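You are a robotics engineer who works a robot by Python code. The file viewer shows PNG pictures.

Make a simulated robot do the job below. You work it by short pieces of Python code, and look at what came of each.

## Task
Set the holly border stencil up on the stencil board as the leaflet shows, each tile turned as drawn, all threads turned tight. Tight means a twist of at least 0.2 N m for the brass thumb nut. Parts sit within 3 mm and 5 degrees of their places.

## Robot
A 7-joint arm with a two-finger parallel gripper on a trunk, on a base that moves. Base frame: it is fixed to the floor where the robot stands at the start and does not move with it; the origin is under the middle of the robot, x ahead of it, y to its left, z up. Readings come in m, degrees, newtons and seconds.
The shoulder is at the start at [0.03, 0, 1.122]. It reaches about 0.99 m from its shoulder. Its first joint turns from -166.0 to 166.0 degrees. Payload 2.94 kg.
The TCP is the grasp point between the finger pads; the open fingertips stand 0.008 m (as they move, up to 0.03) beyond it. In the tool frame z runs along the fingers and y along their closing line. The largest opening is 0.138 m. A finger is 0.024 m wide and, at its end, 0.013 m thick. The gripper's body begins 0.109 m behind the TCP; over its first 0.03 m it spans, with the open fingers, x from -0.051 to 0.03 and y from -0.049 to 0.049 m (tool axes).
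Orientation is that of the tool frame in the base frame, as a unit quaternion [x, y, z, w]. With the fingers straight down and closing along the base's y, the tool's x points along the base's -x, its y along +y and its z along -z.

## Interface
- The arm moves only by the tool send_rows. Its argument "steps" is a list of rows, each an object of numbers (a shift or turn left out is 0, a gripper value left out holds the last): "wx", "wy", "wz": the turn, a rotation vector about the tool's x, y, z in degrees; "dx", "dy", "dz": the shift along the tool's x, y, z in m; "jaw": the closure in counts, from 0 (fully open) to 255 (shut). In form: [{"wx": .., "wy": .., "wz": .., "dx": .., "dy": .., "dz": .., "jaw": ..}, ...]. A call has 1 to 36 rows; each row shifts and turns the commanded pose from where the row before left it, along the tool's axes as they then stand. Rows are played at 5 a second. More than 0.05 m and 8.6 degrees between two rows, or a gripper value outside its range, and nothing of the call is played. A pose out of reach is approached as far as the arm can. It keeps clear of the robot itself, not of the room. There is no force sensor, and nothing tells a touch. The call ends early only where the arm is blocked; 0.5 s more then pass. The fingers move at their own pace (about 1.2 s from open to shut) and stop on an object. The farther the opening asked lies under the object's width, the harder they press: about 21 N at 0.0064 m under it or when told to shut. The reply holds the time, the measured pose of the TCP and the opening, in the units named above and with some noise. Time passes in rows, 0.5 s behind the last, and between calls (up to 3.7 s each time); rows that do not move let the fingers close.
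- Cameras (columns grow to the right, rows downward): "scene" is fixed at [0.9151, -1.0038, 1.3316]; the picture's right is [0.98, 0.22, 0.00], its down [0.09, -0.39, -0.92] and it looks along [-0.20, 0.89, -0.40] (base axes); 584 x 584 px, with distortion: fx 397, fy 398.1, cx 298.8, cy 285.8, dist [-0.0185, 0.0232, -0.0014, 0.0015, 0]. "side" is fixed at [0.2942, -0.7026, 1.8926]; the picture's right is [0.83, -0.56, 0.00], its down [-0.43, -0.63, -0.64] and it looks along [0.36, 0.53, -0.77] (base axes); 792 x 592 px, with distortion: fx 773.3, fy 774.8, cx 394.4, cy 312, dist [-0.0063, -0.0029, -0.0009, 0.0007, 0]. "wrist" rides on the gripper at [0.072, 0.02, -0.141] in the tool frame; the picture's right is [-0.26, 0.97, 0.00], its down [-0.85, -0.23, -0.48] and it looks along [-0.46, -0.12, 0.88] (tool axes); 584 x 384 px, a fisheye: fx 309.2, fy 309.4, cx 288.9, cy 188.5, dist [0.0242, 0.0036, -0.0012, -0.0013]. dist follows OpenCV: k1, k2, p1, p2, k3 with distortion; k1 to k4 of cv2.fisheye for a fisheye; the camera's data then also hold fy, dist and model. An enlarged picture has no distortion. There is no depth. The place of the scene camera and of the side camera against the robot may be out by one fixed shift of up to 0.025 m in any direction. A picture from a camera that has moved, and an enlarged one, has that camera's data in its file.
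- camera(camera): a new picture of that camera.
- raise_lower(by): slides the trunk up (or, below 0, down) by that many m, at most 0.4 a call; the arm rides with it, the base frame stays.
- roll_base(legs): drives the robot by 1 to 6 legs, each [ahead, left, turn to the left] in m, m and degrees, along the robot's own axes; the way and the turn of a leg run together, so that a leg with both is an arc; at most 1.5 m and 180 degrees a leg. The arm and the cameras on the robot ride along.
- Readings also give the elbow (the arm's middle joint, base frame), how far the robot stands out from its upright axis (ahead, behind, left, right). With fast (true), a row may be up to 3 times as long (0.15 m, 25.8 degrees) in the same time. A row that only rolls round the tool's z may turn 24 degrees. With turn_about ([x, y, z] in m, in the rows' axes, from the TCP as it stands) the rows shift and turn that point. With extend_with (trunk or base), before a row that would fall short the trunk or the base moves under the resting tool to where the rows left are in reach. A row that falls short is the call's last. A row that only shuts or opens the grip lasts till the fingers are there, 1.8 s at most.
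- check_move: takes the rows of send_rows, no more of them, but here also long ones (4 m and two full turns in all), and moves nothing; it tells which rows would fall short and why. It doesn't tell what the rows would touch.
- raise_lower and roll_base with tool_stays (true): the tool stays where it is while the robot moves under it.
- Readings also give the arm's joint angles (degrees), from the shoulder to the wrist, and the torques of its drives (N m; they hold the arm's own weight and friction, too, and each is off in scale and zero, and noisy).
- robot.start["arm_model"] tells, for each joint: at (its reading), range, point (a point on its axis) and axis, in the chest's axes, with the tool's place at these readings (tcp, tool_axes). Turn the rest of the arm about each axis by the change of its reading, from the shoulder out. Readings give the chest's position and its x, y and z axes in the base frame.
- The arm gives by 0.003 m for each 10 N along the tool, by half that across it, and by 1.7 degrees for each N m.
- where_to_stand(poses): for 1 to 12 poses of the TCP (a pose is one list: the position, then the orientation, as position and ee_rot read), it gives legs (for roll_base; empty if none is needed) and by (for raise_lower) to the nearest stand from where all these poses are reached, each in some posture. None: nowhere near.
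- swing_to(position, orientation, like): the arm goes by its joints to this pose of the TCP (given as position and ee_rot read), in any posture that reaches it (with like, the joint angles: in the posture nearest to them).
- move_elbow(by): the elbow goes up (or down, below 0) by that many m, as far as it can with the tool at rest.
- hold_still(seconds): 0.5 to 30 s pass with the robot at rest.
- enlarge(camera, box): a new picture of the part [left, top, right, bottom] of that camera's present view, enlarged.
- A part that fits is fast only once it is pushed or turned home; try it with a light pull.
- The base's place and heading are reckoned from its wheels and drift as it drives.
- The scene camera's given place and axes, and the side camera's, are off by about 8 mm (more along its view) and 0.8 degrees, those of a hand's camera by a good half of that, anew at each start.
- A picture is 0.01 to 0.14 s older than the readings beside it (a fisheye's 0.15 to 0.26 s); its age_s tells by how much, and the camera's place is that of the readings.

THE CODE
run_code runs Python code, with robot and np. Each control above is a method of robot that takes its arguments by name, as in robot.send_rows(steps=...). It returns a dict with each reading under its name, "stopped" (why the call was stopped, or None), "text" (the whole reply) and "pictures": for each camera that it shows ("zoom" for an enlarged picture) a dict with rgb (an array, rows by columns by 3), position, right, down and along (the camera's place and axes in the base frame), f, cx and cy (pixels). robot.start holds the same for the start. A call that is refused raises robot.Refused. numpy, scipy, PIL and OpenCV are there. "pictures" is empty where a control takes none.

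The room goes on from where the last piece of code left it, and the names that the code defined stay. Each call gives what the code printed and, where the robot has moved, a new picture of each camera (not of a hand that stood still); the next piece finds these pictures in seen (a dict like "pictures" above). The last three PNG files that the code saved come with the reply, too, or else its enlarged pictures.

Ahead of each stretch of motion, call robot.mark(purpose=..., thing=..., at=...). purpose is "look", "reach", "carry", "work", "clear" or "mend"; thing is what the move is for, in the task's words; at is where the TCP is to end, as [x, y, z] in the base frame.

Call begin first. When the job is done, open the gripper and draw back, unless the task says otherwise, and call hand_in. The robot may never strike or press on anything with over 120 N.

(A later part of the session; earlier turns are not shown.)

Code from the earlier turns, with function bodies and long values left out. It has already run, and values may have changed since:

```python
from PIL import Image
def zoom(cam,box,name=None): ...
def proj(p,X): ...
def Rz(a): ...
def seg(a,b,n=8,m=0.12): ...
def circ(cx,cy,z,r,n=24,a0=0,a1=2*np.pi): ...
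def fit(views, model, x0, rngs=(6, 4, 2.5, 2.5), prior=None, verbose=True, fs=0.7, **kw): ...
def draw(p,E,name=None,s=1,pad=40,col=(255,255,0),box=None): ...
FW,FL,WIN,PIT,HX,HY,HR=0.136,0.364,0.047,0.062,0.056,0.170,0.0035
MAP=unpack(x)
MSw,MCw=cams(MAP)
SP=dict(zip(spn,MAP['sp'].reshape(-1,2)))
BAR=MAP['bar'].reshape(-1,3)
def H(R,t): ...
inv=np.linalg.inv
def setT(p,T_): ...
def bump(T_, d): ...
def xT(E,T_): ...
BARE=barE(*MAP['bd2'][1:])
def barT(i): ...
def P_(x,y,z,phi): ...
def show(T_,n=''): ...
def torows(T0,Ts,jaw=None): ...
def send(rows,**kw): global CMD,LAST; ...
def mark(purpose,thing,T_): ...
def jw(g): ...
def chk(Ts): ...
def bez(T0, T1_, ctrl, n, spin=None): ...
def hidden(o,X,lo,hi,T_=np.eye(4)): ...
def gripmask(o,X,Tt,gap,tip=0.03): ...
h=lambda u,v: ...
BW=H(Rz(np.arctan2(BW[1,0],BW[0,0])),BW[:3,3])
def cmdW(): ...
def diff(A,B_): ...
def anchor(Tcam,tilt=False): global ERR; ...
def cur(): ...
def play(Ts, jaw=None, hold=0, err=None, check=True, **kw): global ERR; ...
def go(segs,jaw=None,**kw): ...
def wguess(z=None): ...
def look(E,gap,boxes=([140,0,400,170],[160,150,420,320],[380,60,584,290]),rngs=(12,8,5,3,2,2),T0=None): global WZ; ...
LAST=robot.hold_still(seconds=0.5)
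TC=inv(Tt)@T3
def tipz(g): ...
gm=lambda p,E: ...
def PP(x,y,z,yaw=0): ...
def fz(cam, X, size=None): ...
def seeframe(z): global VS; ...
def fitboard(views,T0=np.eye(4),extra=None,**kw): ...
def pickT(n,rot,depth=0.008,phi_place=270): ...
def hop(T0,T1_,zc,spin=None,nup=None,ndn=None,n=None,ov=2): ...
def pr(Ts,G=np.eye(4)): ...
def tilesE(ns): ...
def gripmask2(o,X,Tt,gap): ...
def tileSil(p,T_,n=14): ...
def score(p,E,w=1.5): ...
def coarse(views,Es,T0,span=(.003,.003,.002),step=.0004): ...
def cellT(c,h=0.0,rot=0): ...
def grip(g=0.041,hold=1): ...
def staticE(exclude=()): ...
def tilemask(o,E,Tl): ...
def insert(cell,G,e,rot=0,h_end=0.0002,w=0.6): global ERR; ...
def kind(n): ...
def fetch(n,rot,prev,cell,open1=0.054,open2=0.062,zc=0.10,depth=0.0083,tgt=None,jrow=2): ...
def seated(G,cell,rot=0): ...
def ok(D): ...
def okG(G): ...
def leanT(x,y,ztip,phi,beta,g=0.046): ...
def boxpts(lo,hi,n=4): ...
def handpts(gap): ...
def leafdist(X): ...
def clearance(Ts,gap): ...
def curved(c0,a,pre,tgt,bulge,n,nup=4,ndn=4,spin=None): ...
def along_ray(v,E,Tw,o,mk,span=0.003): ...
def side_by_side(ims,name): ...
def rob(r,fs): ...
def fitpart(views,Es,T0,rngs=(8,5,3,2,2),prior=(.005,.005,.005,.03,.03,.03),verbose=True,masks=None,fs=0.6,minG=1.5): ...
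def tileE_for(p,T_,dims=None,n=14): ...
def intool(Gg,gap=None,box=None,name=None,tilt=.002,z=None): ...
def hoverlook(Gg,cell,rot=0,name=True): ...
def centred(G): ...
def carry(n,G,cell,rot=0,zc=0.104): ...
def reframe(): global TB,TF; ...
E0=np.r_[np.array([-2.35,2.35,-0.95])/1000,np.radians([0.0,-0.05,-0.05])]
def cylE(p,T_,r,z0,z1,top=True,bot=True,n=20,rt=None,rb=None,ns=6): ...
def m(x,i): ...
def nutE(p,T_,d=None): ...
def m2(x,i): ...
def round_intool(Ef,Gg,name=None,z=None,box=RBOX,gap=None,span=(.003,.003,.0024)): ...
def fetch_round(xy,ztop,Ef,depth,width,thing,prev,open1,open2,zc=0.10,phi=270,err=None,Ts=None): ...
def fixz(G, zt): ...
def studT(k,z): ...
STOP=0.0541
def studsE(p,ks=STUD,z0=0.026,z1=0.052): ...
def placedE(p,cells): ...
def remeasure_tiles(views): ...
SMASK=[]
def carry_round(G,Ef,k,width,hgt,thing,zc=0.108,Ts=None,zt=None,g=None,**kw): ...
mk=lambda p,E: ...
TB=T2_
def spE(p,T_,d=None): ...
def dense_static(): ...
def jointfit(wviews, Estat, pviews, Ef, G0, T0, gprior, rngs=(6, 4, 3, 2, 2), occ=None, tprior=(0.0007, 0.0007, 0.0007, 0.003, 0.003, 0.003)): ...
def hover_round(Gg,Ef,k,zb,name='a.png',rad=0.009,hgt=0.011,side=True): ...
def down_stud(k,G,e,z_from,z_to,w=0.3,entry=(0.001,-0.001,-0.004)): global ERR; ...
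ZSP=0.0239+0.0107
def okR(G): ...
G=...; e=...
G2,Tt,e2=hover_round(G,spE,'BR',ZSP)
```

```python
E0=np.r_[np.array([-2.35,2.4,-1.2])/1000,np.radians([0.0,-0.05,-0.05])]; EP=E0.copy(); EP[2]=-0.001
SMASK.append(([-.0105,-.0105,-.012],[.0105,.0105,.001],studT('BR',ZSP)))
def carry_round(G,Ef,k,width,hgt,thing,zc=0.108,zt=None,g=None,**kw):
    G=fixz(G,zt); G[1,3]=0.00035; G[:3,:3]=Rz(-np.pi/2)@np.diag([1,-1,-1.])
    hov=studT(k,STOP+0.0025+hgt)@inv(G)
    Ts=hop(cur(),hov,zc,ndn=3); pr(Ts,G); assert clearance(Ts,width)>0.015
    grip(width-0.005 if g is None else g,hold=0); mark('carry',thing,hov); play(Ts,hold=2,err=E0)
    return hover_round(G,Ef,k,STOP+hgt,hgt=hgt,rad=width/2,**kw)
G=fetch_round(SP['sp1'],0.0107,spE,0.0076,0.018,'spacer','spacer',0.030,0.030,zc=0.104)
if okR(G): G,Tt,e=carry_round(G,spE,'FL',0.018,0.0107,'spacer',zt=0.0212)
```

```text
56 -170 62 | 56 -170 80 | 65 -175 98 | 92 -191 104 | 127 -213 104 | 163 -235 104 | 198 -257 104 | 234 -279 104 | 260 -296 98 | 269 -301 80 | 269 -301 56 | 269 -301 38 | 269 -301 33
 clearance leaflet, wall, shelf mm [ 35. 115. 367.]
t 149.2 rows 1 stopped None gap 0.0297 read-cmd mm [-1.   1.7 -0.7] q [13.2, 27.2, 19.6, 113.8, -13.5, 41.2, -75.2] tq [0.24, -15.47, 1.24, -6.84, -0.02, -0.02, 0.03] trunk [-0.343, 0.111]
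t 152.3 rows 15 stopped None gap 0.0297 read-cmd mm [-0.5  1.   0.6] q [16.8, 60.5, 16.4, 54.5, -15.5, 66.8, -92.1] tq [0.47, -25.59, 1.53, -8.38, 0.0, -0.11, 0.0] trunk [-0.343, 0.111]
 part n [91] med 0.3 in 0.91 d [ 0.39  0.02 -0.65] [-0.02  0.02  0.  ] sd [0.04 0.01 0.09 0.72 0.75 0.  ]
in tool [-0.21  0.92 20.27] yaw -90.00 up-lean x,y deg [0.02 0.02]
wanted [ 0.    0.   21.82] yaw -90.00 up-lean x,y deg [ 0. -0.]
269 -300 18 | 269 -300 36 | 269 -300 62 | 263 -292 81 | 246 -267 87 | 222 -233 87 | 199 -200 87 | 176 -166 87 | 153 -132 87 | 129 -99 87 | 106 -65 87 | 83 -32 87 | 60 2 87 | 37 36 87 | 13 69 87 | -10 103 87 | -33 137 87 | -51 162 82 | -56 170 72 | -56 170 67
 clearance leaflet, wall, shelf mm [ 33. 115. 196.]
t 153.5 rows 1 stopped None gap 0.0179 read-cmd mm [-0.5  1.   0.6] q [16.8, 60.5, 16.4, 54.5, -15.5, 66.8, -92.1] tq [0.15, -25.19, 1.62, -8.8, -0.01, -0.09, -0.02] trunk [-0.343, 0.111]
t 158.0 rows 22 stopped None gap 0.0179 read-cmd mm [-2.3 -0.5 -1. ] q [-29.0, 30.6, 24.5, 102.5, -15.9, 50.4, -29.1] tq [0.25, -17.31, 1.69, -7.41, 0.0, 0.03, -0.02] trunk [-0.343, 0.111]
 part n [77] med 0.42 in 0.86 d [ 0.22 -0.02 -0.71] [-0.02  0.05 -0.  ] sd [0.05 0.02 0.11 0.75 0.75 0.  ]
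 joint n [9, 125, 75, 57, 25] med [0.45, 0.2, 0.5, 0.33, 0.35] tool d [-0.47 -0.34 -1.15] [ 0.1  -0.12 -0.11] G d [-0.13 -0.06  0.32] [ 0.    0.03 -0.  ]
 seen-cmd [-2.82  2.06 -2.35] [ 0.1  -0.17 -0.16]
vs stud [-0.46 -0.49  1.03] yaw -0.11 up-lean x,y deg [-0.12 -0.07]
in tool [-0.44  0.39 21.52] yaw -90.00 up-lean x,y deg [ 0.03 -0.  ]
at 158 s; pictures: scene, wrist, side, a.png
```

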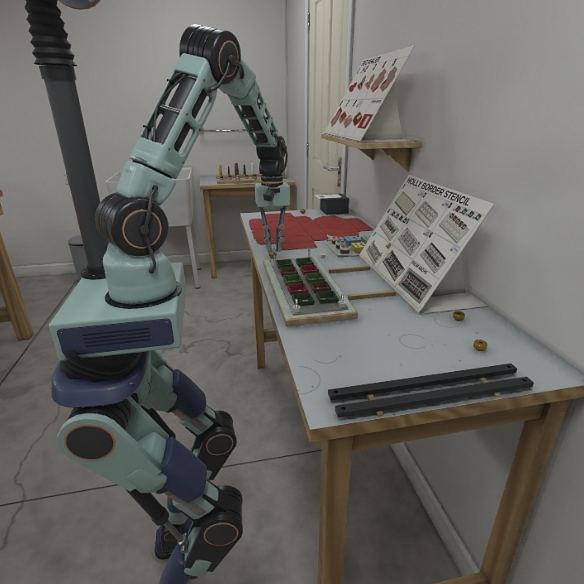

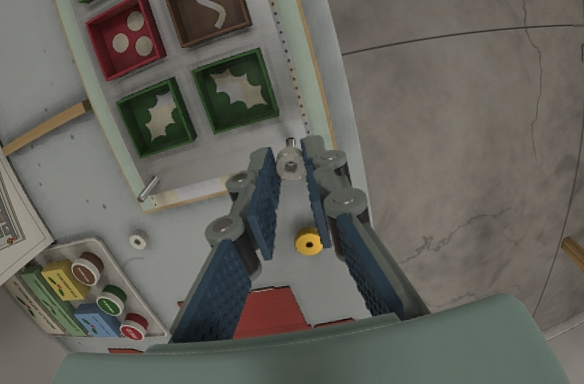

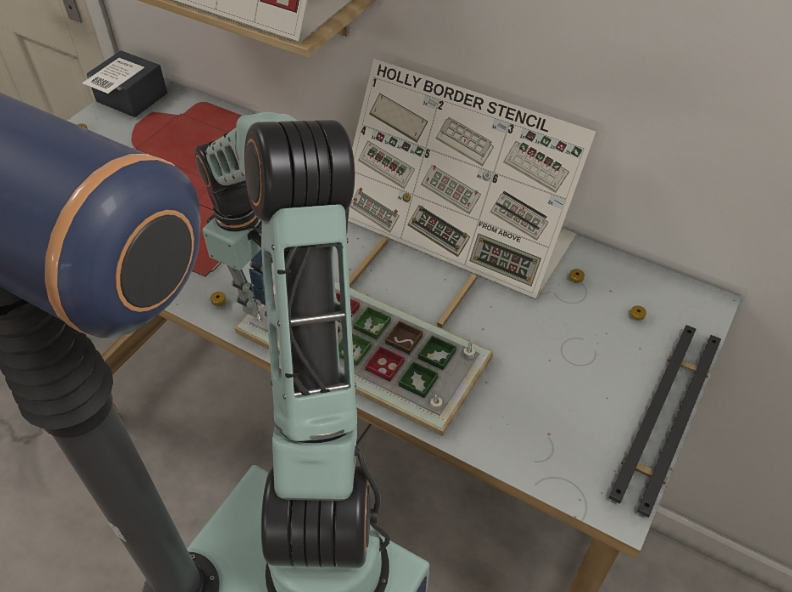

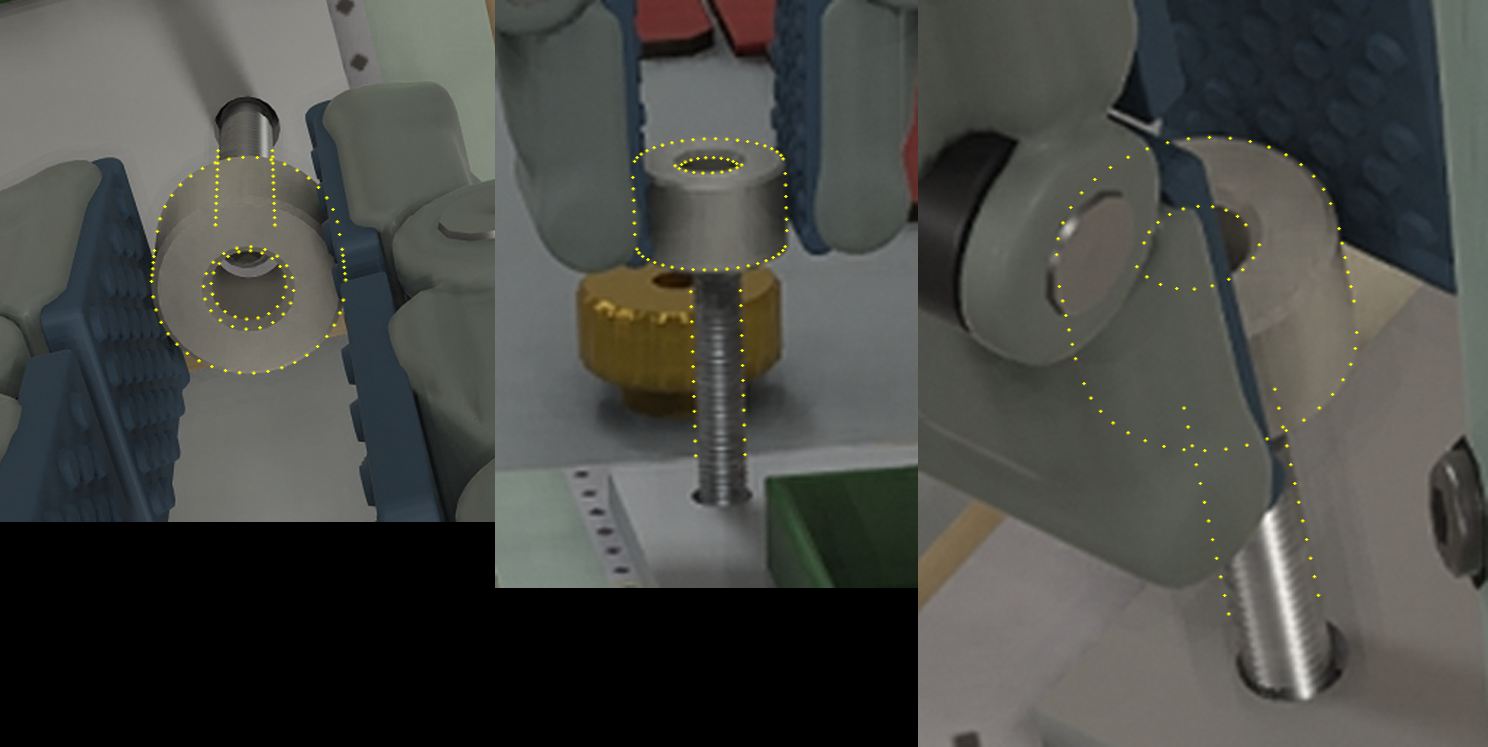

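```python
def okS(k,Tt,G2,z=None):
    Dv=inv(studT(k,ZSP if z is None else z))@Tt@G2; return np.abs(Dv[:2,3]).max()<0.0013 and Dv[2,3]<0.002
r=down_stud('FL',G,e,STOP+0.0107,ZSP+0.0005,w=0.4,entry=(0.0002,-0.0015,-0.0045))
G2,Tt,e2=hover_round(G,spE,'FL',ZSP,name='b.png')
if okS('FL',Tt,G2):
    SMASK.append(([-.0105,-.0105,-.012],[.0105,.0105,.001],studT('FL',ZSP)))
    G=fetch_round(SP['spL'],0.0107,spE,0.0076,0.018,'spacer','spacer',0.030,0.030,zc=0.104)
    if okR(G): G,Tt,e=carry_round(G,spE,'BL',0.018,0.0107,'spacer',zt=0.0214)
```

```text
t 160.1 rows 10 stopped None gap 0.0179 read-cmd mm [-1.9  0.2  0.3] q [-29.9, 33.6, 23.2, 103.5, -17.6, 46.5, -27.9] tq [0.22, -16.61, 1.82, -6.54, 0.08, -0.06, -0.06] trunk [-0.343, 0.111]
 part n [73] med 0.36 in 0.82 d [ 0.41  0.17 -0.5 ] [-0.02 -0.05 -0.  ] sd [0.05 0.02 0.12 0.76 0.76 0.  ]
 joint n [30, 110, 72, 52, 25] med [0.18, 0.29, 0.45, 0.33, 0.27] tool d [ 0.18 -0.31 -0.05] [ 0.07 -0.11 -0.07] G d [ 0.02 -0.02  0.01] [-0.   -0.02 -0.  ]
 seen-cmd [-2.36  1.95 -1.71] [ 0.11 -0.2  -0.16]
vs stud [ 0.23 -0.3   0.45] yaw -0.07 up-lean x,y deg [-0.1  -0.09]
in tool [-0.43  0.38 21.53] yaw -90.00 up-lean x,y deg [0.01 0.  ]
-56 170 63 | -56 170 80 | -45 174 98 | -13 185 104 | 31 200 104 | 74 216 104 | 107 227 98 | 118 231 80 | 118 231 56 | 118 231 38 | 118 231 33
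 clearance leaflet, wall, shelf mm [ 86. 266.  60.]
t 160.9 rows 1 stopped None gap 0.0296 read-cmd mm [-2.1  0.1 -0.1] q [-29.9, 33.6, 23.2, 103.5, -17.6, 46.5, -27.9] tq [0.57, -17.86, 1.93, -7.26, 0.07, 0.07, -0.03] trunk [-0.343, 0.111]
t 163.6 rows 13 stopped None gap 0.0293 read-cmd mm [-1.1 -0.5  0.3] q [-30.6, 60.0, 20.5, 56.6, -19.5, 66.3, -40.4] tq [0.68, -24.66, 2.03, -8.64, 0.04, 0.0, -0.03] trunk [-0.343, 0.111]
 part n [92] med 0.33 in 0.88 d [ 0.29 -0.05 -0.41] [-0.01  0.03 -0.  ] sd [0.04 0.01 0.09 0.73 0.75 0.  ]
in tool [-0.61  0.55 19.91] yaw -90.00 up-lean x,y deg [0.03 0.01]
wanted [-0.    0.   21.82] yaw -90.00 up-lean x,y deg [ 0. -0.]
117 232 17 | 117 232 36 | 117 232 61 | 109 224 80 | 86 201 87 | 63 178 82 | 56 170 72 | 56 170 67
 clearance leaflet, wall, shelf mm [ 94. 266.  60.]
t 164.4 rows 1 stopped None gap 0.0175 read-cmd mm [-1.  -0.5  0.3] q [-30.6, 60.0, 20.6, 56.6, -19.5, 66.3, -40.4] tq [0.36, -24.64, 2.06, -8.44, 0.0, -0.07, -0.03] trunk [-0.343, 0.111]
t 166.5 rows 10 stopped None gap 0.0175 read-cmd mm [-1.5 -0.5  0.4] q [-24.7, 41.3, 22.2, 83.1, -17.0, 58.9, -39.0] tq [0.21, -20.79, 2.19, -8.43, -0.02, 0.01, -0.02] trunk [-0.343, 0.111]
 part n [75] med 0.43 in 0.84 d [ 0.7   0.25 -1.56] [-0.02  0.05 -0.  ] sd [0.05 0.02 0.12 0.76 0.75 0.  ]
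 joint n [13, 113, 72, 52, 3] med [0.11, 0.2, 0.48, 0.28, 1.25] tool d [ 0.25 -1.44 -0.65] [-0.04 -0.01 -0.06] G d [ 0.34  0.06 -0.72] [ 0.    0.02 -0.  ]
 seen-cmd [-2.1   0.96 -1.85] [-0.04 -0.06 -0.11]
vs stud [ 0.22 -1.9   2.58] yaw -0.06 up-lean x,y deg [-0.01  0.06]
in tool [-0.83  0.38 20.68] yaw -90.00 up-lean x,y deg [ 0.02 -0.  ]
at 167 s; pictures: scene, wrist, side, b.png, a.png
```

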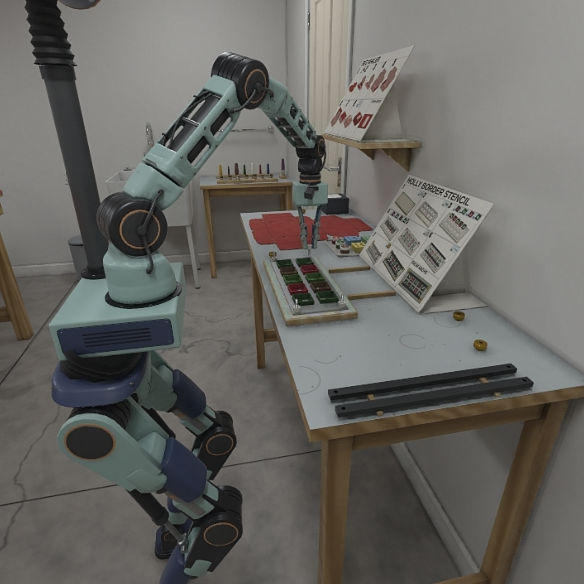

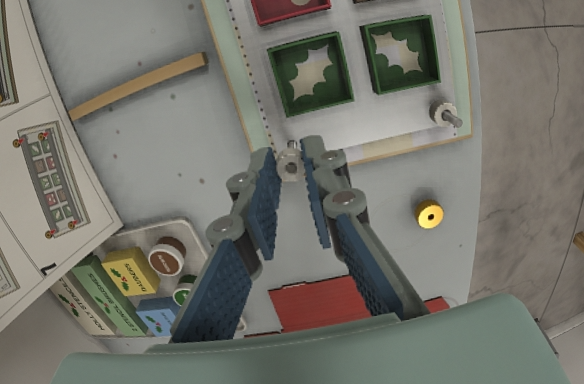

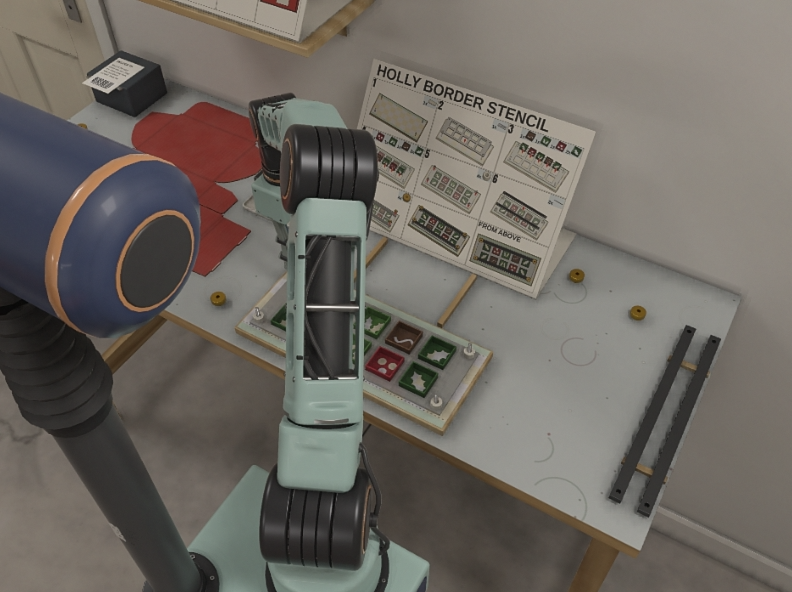

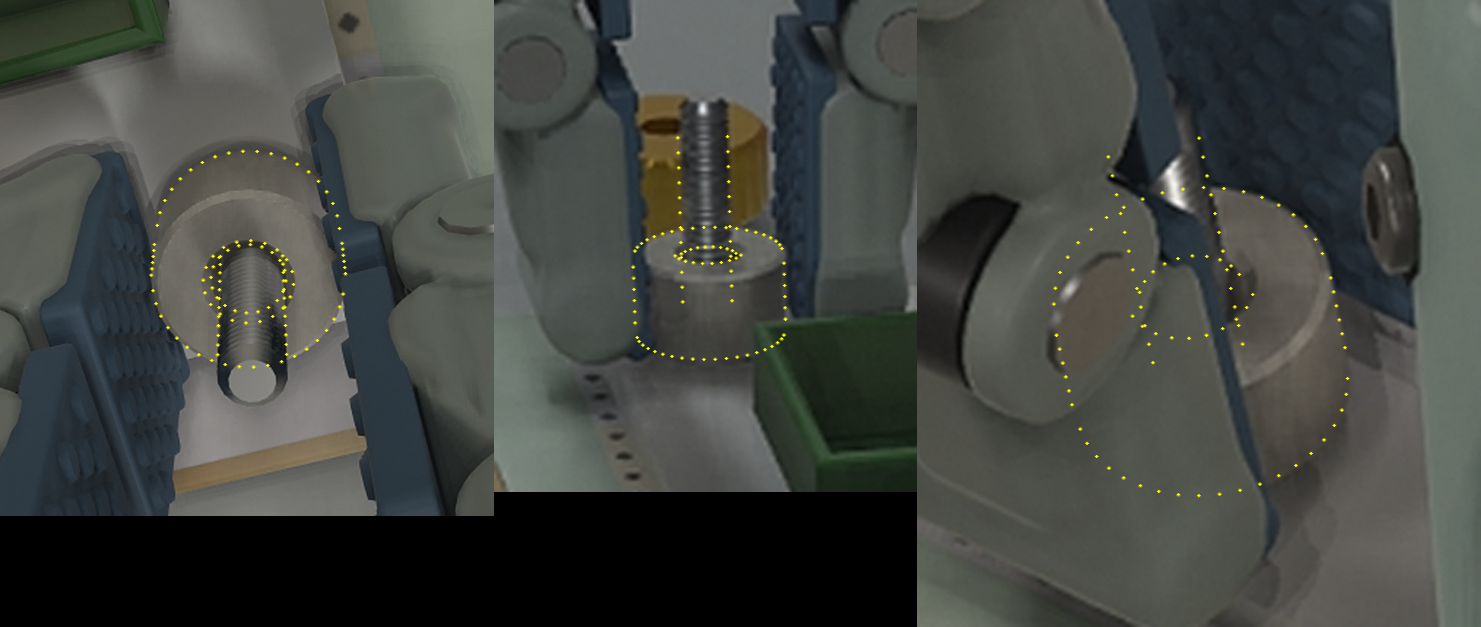

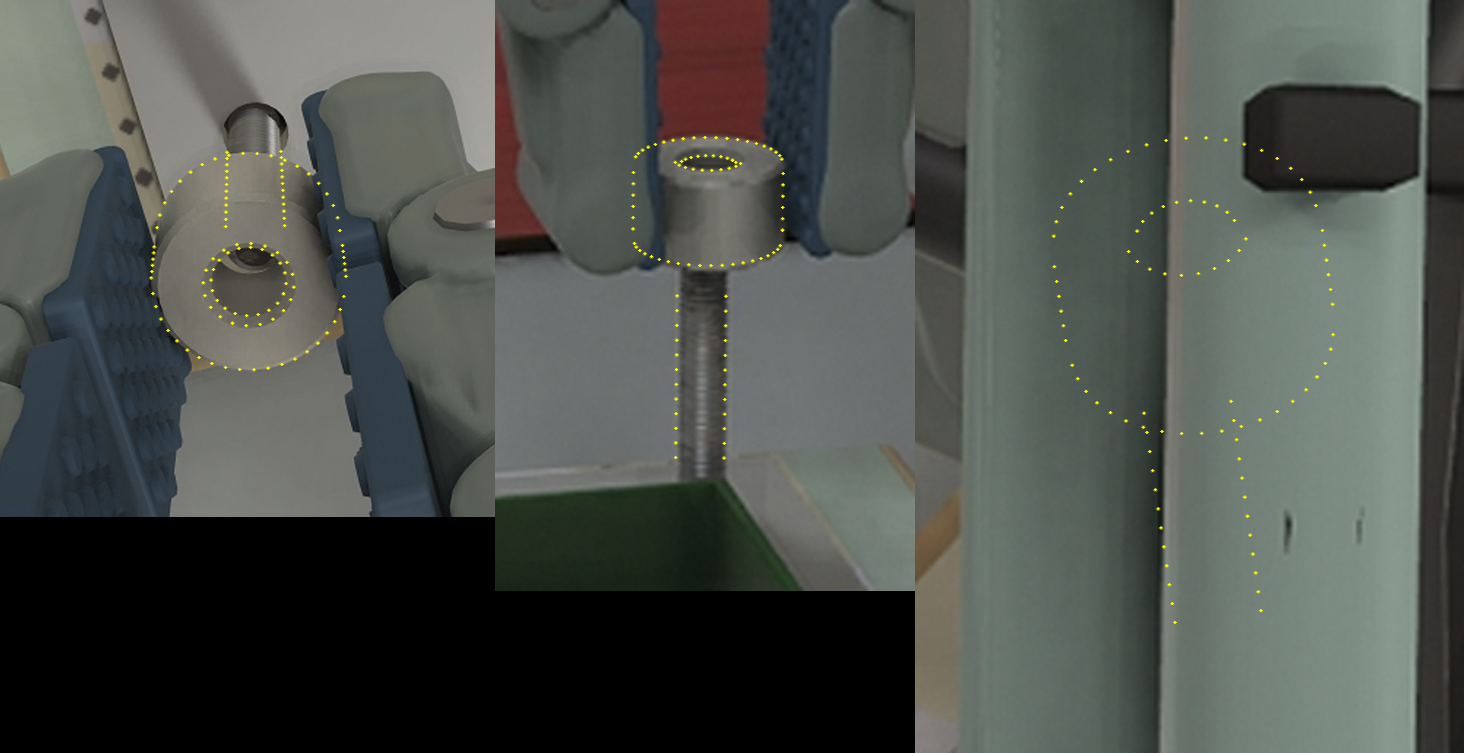

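```python
r=down_stud('BL',G,e,STOP+0.0107,ZSP+0.0005,w=0.45,entry=(0.0015,-0.0005,-0.004))
G2,Tt,e2=hover_round(G,spE,'BL',ZSP,side=False); print(okS('BL',Tt,G2))
```

```text
t 168.6 rows 10 stopped None gap 0.0175 read-cmd mm [-3.7  0.1  1. ] q [-25.5, 43.9, 21.4, 84.1, -18.1, 55.3, -38.1] tq [0.6, -20.99, 1.96, -7.91, 0.0, -0.01, 0.01] trunk [-0.343, 0.111]
 part n [70] med 0.51 in 0.76 d [ 0.42  0.19 -0.58] [-0.03 -0.   -0.  ] sd [0.05 0.02 0.13 0.76 0.76 0.  ]
 joint n [30, 120, 72, 46] med [0.38, 0.23, 0.65, 0.39] tool d [-0.39  0.18  0.05] [-0.07 -0.07 -0.03] G d [-0.04 -0.04  0.13] [-0.01  0.   -0.  ]
 seen-cmd [-2.63  1.93 -1.44] [-0.09 -0.13 -0.1 ]
vs stud [-0.35  0.23  0.41] yaw -0.03 up-lean x,y deg [-0.07  0.07]
in tool [-0.9   0.37 20.81] yaw -90.00 up-lean x,y deg [0.03 0.  ]
True
at 169 s; pictures: scene, wrist, side, a.png
```

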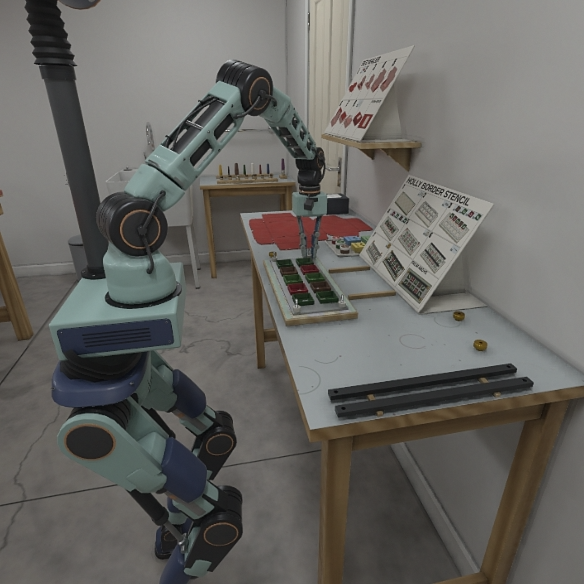

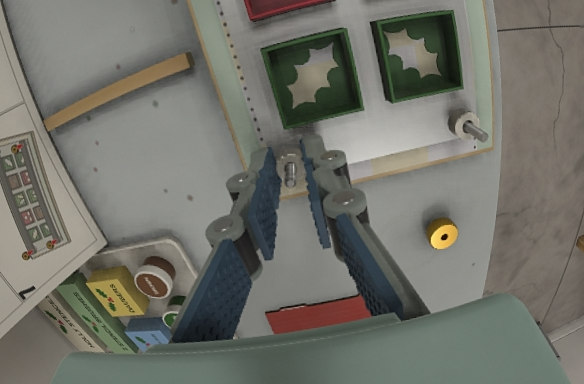

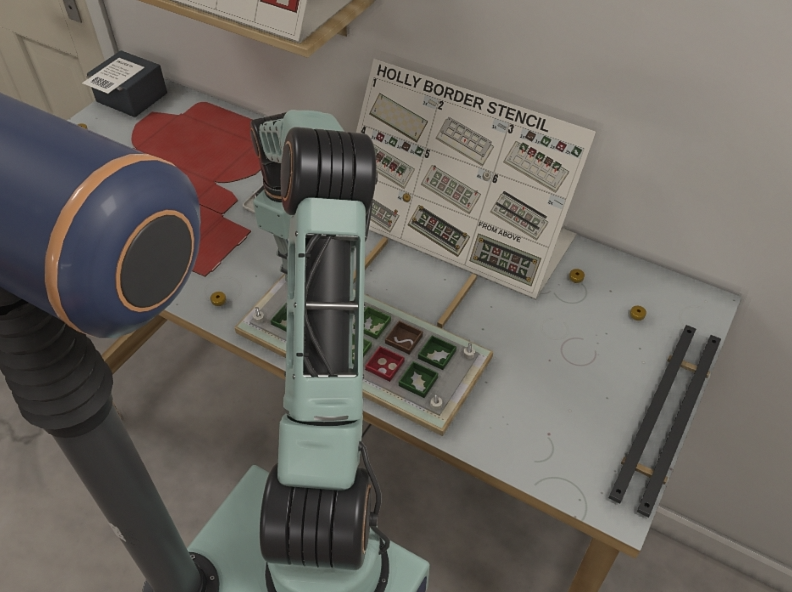

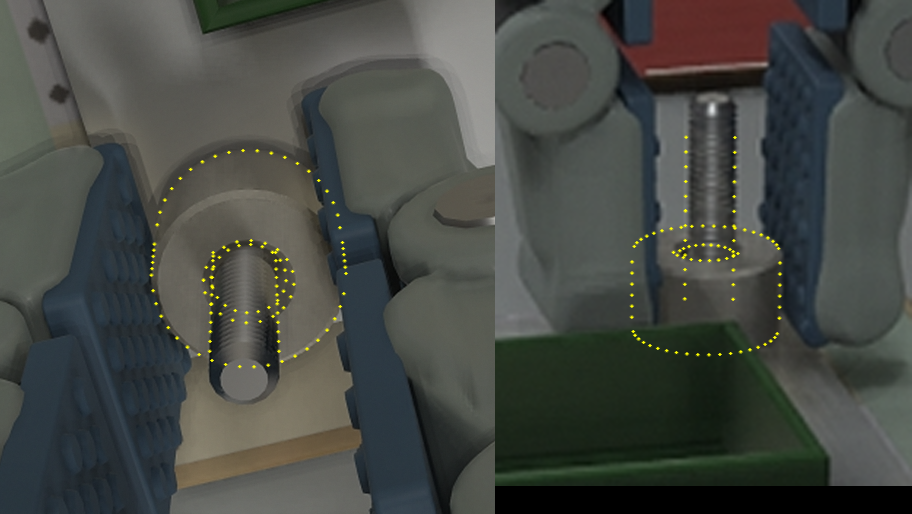

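```python
SMASK.append(([-.0105,-.0105,-.012],[.0105,.0105,.001],studT('BL',ZSP)))
def m(x,i):
    return np.vstack([xT(seg([-.009,-.18,-x[0]],[-.009,.18,-x[0]],40,.02),barT(j)) for j in(0,1)])
for t0 in(0.008,0.010): print(fit([MCw],m,[t0],rngs=(3,2))*1000)
draw(MCw,np.vstack([xT(BARE,barT(1)),m([0.010],0)]),'b.png',s=3,box=[430,900,800,1130])
BZ=MAP['bd2'][0]
def barpick(i,depth=0.0072): return P_(BAR[i][0],BAR[i][1],BZ-depth+tipz(0.018),180+np.degrees(BAR[i][2])-90)
tgt=barpick(0); Ts=hop(cur(),tgt,0.104); pr(Ts); clearance(Ts,0.028)
print(robot.check_move(steps=torows(cmdW(),[bump(T_,-E0) for T_ in Ts]))['text'])
```

```text
n [80] of [80] med px 0.33
[9.1788]
  n [80] of [80] med px 0.52
[9.3257]
56 169 62 | 56 169 80 | 57 159 98 | 60 127 104 | 65 85 104 | 69 43 104 | 74 0 104 | 78 -42 104 | 82 -84 104 | 87 -126 104 | 91 -168 104 | 96 -211 104 | 100 -253 104 | 104 -295 104 | 109 -337 104 | 113 -380 104 | 118 -422 104 | 121 -453 99 | 122 -464 83 | 122 -464 61 | 122 -464 45 | 122 -464 40
 clearance leaflet, wall, shelf mm [137. 259. 121.]
every row is in reach
at 169 s; pictures: scene, wrist, side, b.png
```

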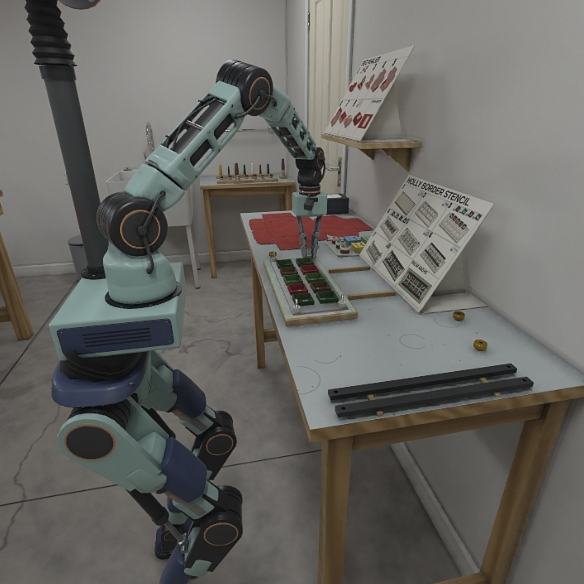

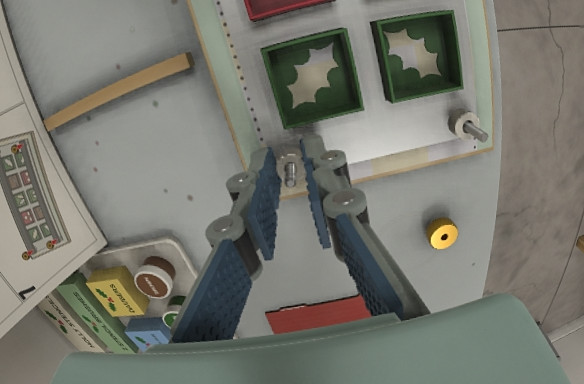

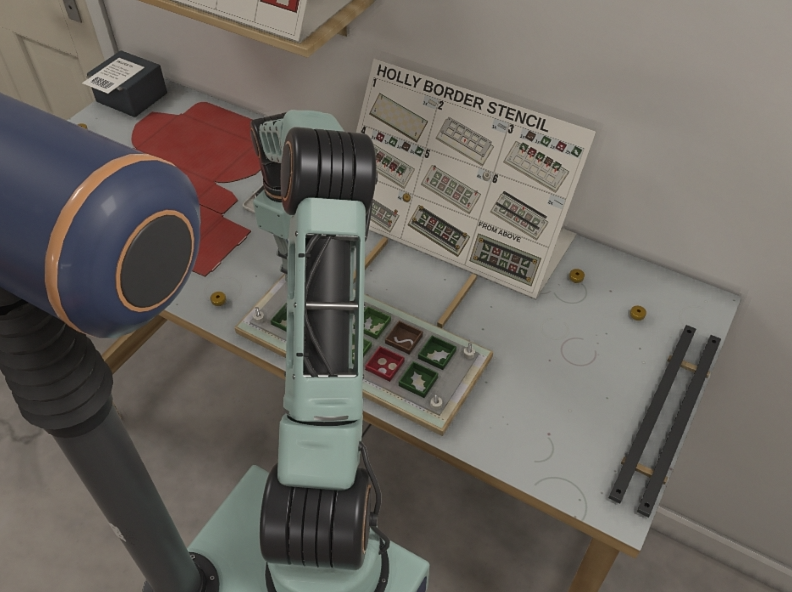

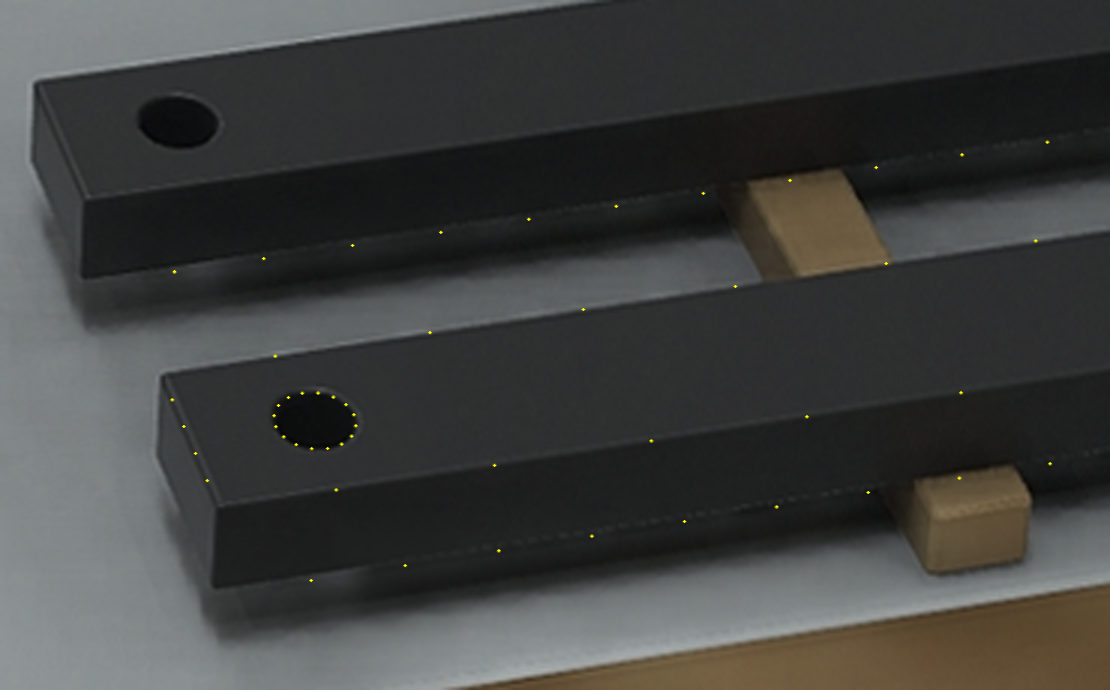

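```python
BT=0.0098
def barE_for(p,T_):
    o=(inv(T_)@np.r_[p['position'],1])[:3]; w,L=0.009,0.182; E=[]
    for s in(-1,1):
        z=-BT+0.0003 if s*o[0]>w else -0.0002
        E.append(seg([s*w,-L,z],[s*w,L,z],60,0.01))
        z=-BT+0.0003 if s*o[1]>L else -0.0002
        E.append(seg([-w,s*L,z],[w,s*L,z],8,0.12)); E.append(circ(0,s*HY,-0.0002,0.0037,20))
    return np.vstack(E)
def fetch_bar(i,prev,open1):
    tgt=barpick(i,0.0068); Ts=hop(cur(),tgt,0.104); assert clearance(Ts,0.028)>0.015
    mark('clear',prev,bump(cur(),np.r_[0,0,0.04,0,0,0])); send([{'jaw':jw(open1)}])
    mark('reach','clamp bar',tgt); play(Ts,hold=2,err=EP+np.r_[0,0,0.0003,0,0,0])
    # the hand against the bars
    zs=[zoom('wrist',[170,0,410,200]),zoom('wrist',[200,170,400,320])]; T0=cur(); p0=setT(zs[0],T0@TC)
    E=np.vstack([xT(barE_for(p0,barT(j)),barT(j)) for j in range(i,2)]); E=E[~gripmask2(p0['position'],E,T0,open1)]
    Tt,_=jointfit(zs,E,[],None,np.eye(4),T0,np.ones(6)*1e-4,rngs=(12,8,5,3,2))
    G=inv(Tt)@barT(i); show(G,'bar in tool'); show(inv(T0)@barT(i),'wanted')
    side_by_side([draw(setT(z,Tt@TC),E,box=[0,0,584,584]) for z in zs]+[fz('scene',T0[:3,3])['rgb']],'a.png')
    return G
G=fetch_bar(0,'spacer',0.028)
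```

```text
clearance leaflet, wall, shelf mm [137. 259. 121.]
t 169.2 rows 1 stopped None gap 0.0278 read-cmd mm [-3.7  0.1  1. ] q [-25.4, 43.9, 21.4, 84.1, -18.1, 55.3, -38.1] tq [0.29, -21.18, 1.94, -7.92, 0.02, 0.02, -0.02] trunk [-0.343, 0.111]
t 174.1 rows 24 stopped None gap 0.0278 read-cmd mm [ 1.2  0.  -0.1] q [26.6, 44.1, -2.7, 83.6, 2.3, 52.2, -30.1] tq [0.41, -22.07, -0.61, -7.93, -0.05, -0.15, -0.02] trunk [-0.343, 0.111]
 joint n [81, 34] med [0.18, 0.1] tool d [ 0.   -2.1   0.55] [-0.04  0.06  0.22] G d [0. 0. 0.] [0. 0. 0.]
bar in tool [-0.03  2.12 23.16] yaw 90.22 up-lean x,y deg [-0.06  0.04]
wanted [-0.    0.   22.62] yaw 90.00 up-lean x,y deg [-0. -0.]
at 174 s; pictures: scene, wrist, side, a.png
```

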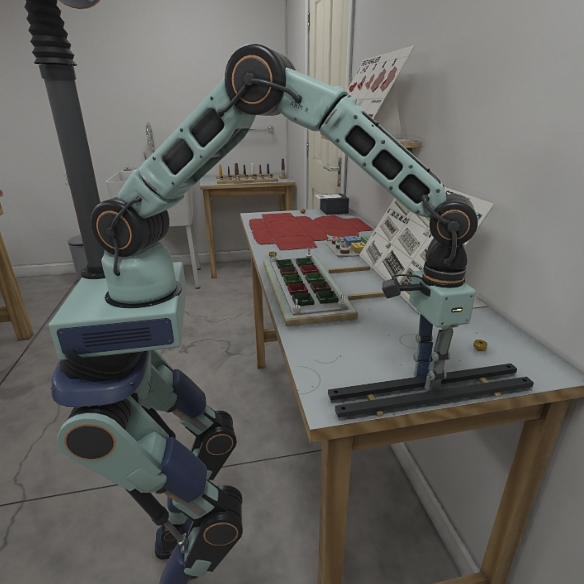

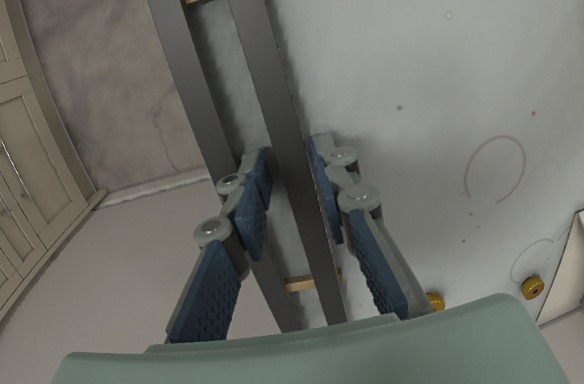

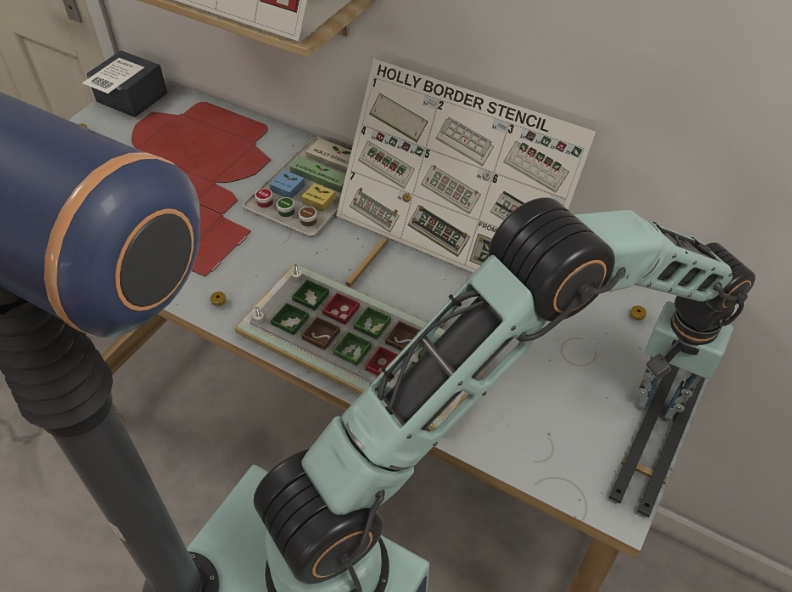

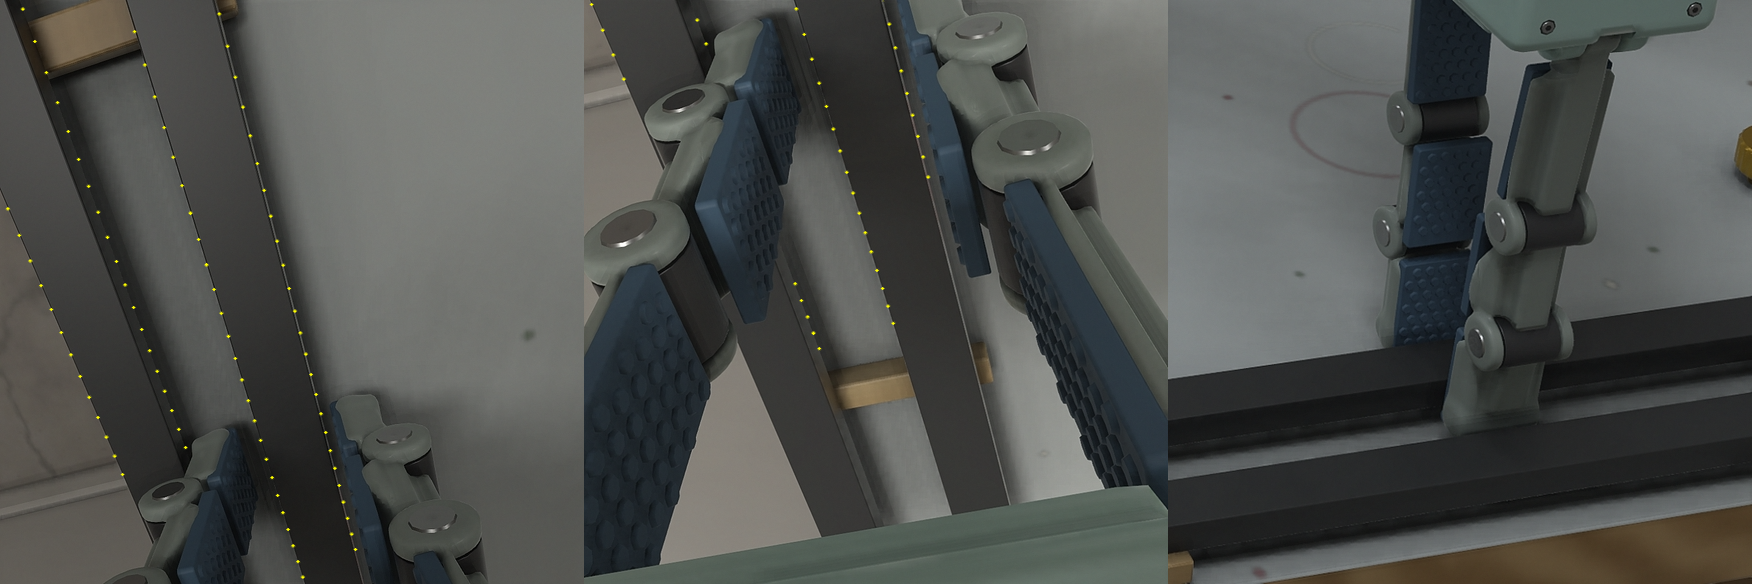

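```python
def barseat(row,z): return TB@PP({'B':HX,'F':-HX}[row],0,z,180)
def barpts(): return boxpts([-.009,-.182,-BT],[.009,.182,0],3)
def seebar(G,row,T0=None,name='a.png',rngs=(8,5,3,2,2),prior=(.002,.002,.002,.01,.004,.01)):
    Tw=cur()@G if T0 is None else T0; ends=[(Tw@[0,s*.155,0,1])[:3] for s in(1,-1)]
    if ends[0][1]>ends[1][1]: ends=ends[::-1]
    vs=[fz('side',ends[0]),fz('side',ends[1]),fz('scene',(ends[0]*0.7+ends[1]*0.3))]
    def mk(p,E):
        m=gripmask2(p['position'],E,cur(),0.018)
        if p['cam']=='side': m|=armmask(p,E)
        return m
    T_=fitpart(vs,[barE_for(p,Tw) for p in vs],Tw,rngs=rngs,prior=prior,masks=mk); show(T_,'bar')
    for s in(1,-1):
        X=(T_@[0,s*HY,-BT,1])[:3]; k=row+('R' if X[1]<0 else 'L'); print(' ',k,'hole foot - stud top',((X-studT(k,STOP)[:3,3])*1000).round(2))
    ims=[draw(p,xT(barE_for(p,T_),T_),box=[0,0,800,600]) for p in vs]; side_by_side(ims[:2][::-1],name); Image.fromarray(ims[2]).save('b.png')
    return T_
def armmask(p,E):
    sh=(inv(BW)@np.r_[np.array(LAST['chest position'])+0.03*np.array(LAST['chest axes'][0]),1])[:3]; el=(inv(BW)@np.r_[LAST['elbow'],1])[:3]; wr=(cur()@[0,0,-.272,1])[:3]; hd=(cur()@[0,0,-.12,1])[:3]
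    uv=proj(p,E[:,:3]); m=np.zeros(len(E),bool)
    for a,b,r in((sh,el,.052),(el,wr,.052),(el,el+1e-4,.075),(wr,hd,.06)):
        for s in np.linspace(0,1,25):
            c=a+(b-a)*s; d=E[:,:3]-p['position']; d/=np.linalg.norm(d,axis=1)[:,None]; w=c-p['position']
            m|=np.linalg.norm(w-(d@w)[:,None]*d,axis=1)<r
    return m
def carry_bar(G,row):
    G=H(Rz(np.pi/2)@np.diag([1,-1,-1.]),[G[0,3],0.00035,G[2,3]])
    hov=barseat(row,STOP+BT+0.0045)@inv(G); c0=cur(); a=c0.copy(); a[2,3]=0.108; pre=hov.copy(); pre[2,3]=0.108
    Ts=curved(c0,a,pre,hov,(-0.025,0,0),17,nup=5,ndn=3); pr(Ts,G)
    d=min(leafdist(barpts()@(T_@G)[:3,:3].T+(T_@G)[:3,3]).min() for T_ in Ts); print(' bar-leaflet',d); assert d>0.02 and clearance(Ts,0.018)>0.02
    send([{'jaw':255}]); mark('carry','clamp bar',barseat(row,0.0449)@inv(G)); play(Ts,hold=3,err=E0)
    return G
print(G); G=carry_bar(G,'B'); Tb=seebar(G,'B')
```

```text
[[-0.0039  1.      0.0011 -0.    ]
 [ 1.      0.0039 -0.0007  0.0021]
 [-0.0007  0.0011 -1.      0.0232]
 [ 0.      0.      0.      1.    ]]
122 -464 23 | 122 -464 40 | 122 -464 62 | 119 -456 79 | 111 -433 85 | 102 -402 85 | 93 -371 85 | 85 -340 85 | 78 -309 85 | 72 -278 85 | 66 -247 85 | 62 -216 85 | 58 -185 85 | 56 -154 85 | 54 -123 85 | 53 -93 85 | 53 -62 85 | 54 -31 85 | 55 -8 81 | 56 0 72 | 56 0 68
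 bar-leaflet 0.03775367588693046
 clearance leaflet, wall, shelf mm [169. 260. 214.]
t 174.9 rows 1 stopped None gap 0.0181 read-cmd mm [1.2 0.  0.1] q [26.5, 44.1, -2.8, 83.7, 2.4, 52.2, -29.7] tq [0.38, -21.33, -0.22, -7.83, 0.0, -0.08, -0.05] trunk [-0.343, 0.111]
t 179.8 rows 24 stopped None gap 0.0181 read-cmd mm [-2.2 -0.  -0.3] q [-5.2, 28.9, 23.2, 104.3, -14.3, 49.8, -54.5] tq [0.25, -17.34, 1.64, -7.89, 0.01, 0.02, 0.02] trunk [-0.343, 0.111]
 part n [65, 45, 134] med 0.25 in 0.98 d [ 0.19 -2.23  0.18] [-0.06  0.16 -0.26] sd [0.03 0.03 0.04 0.16 1.51 0.16]
bar [55.95 -2.   68.58] yaw 179.77 up-lean x,y deg [0.16 0.06]
  BR hole foot - stud top [-0.6  -2.24  4.87]
  BL hole foot - stud top [ 0.92 -2.24  4.49]
at 180 s; pictures: scene, wrist, side, a.png, b.png
```

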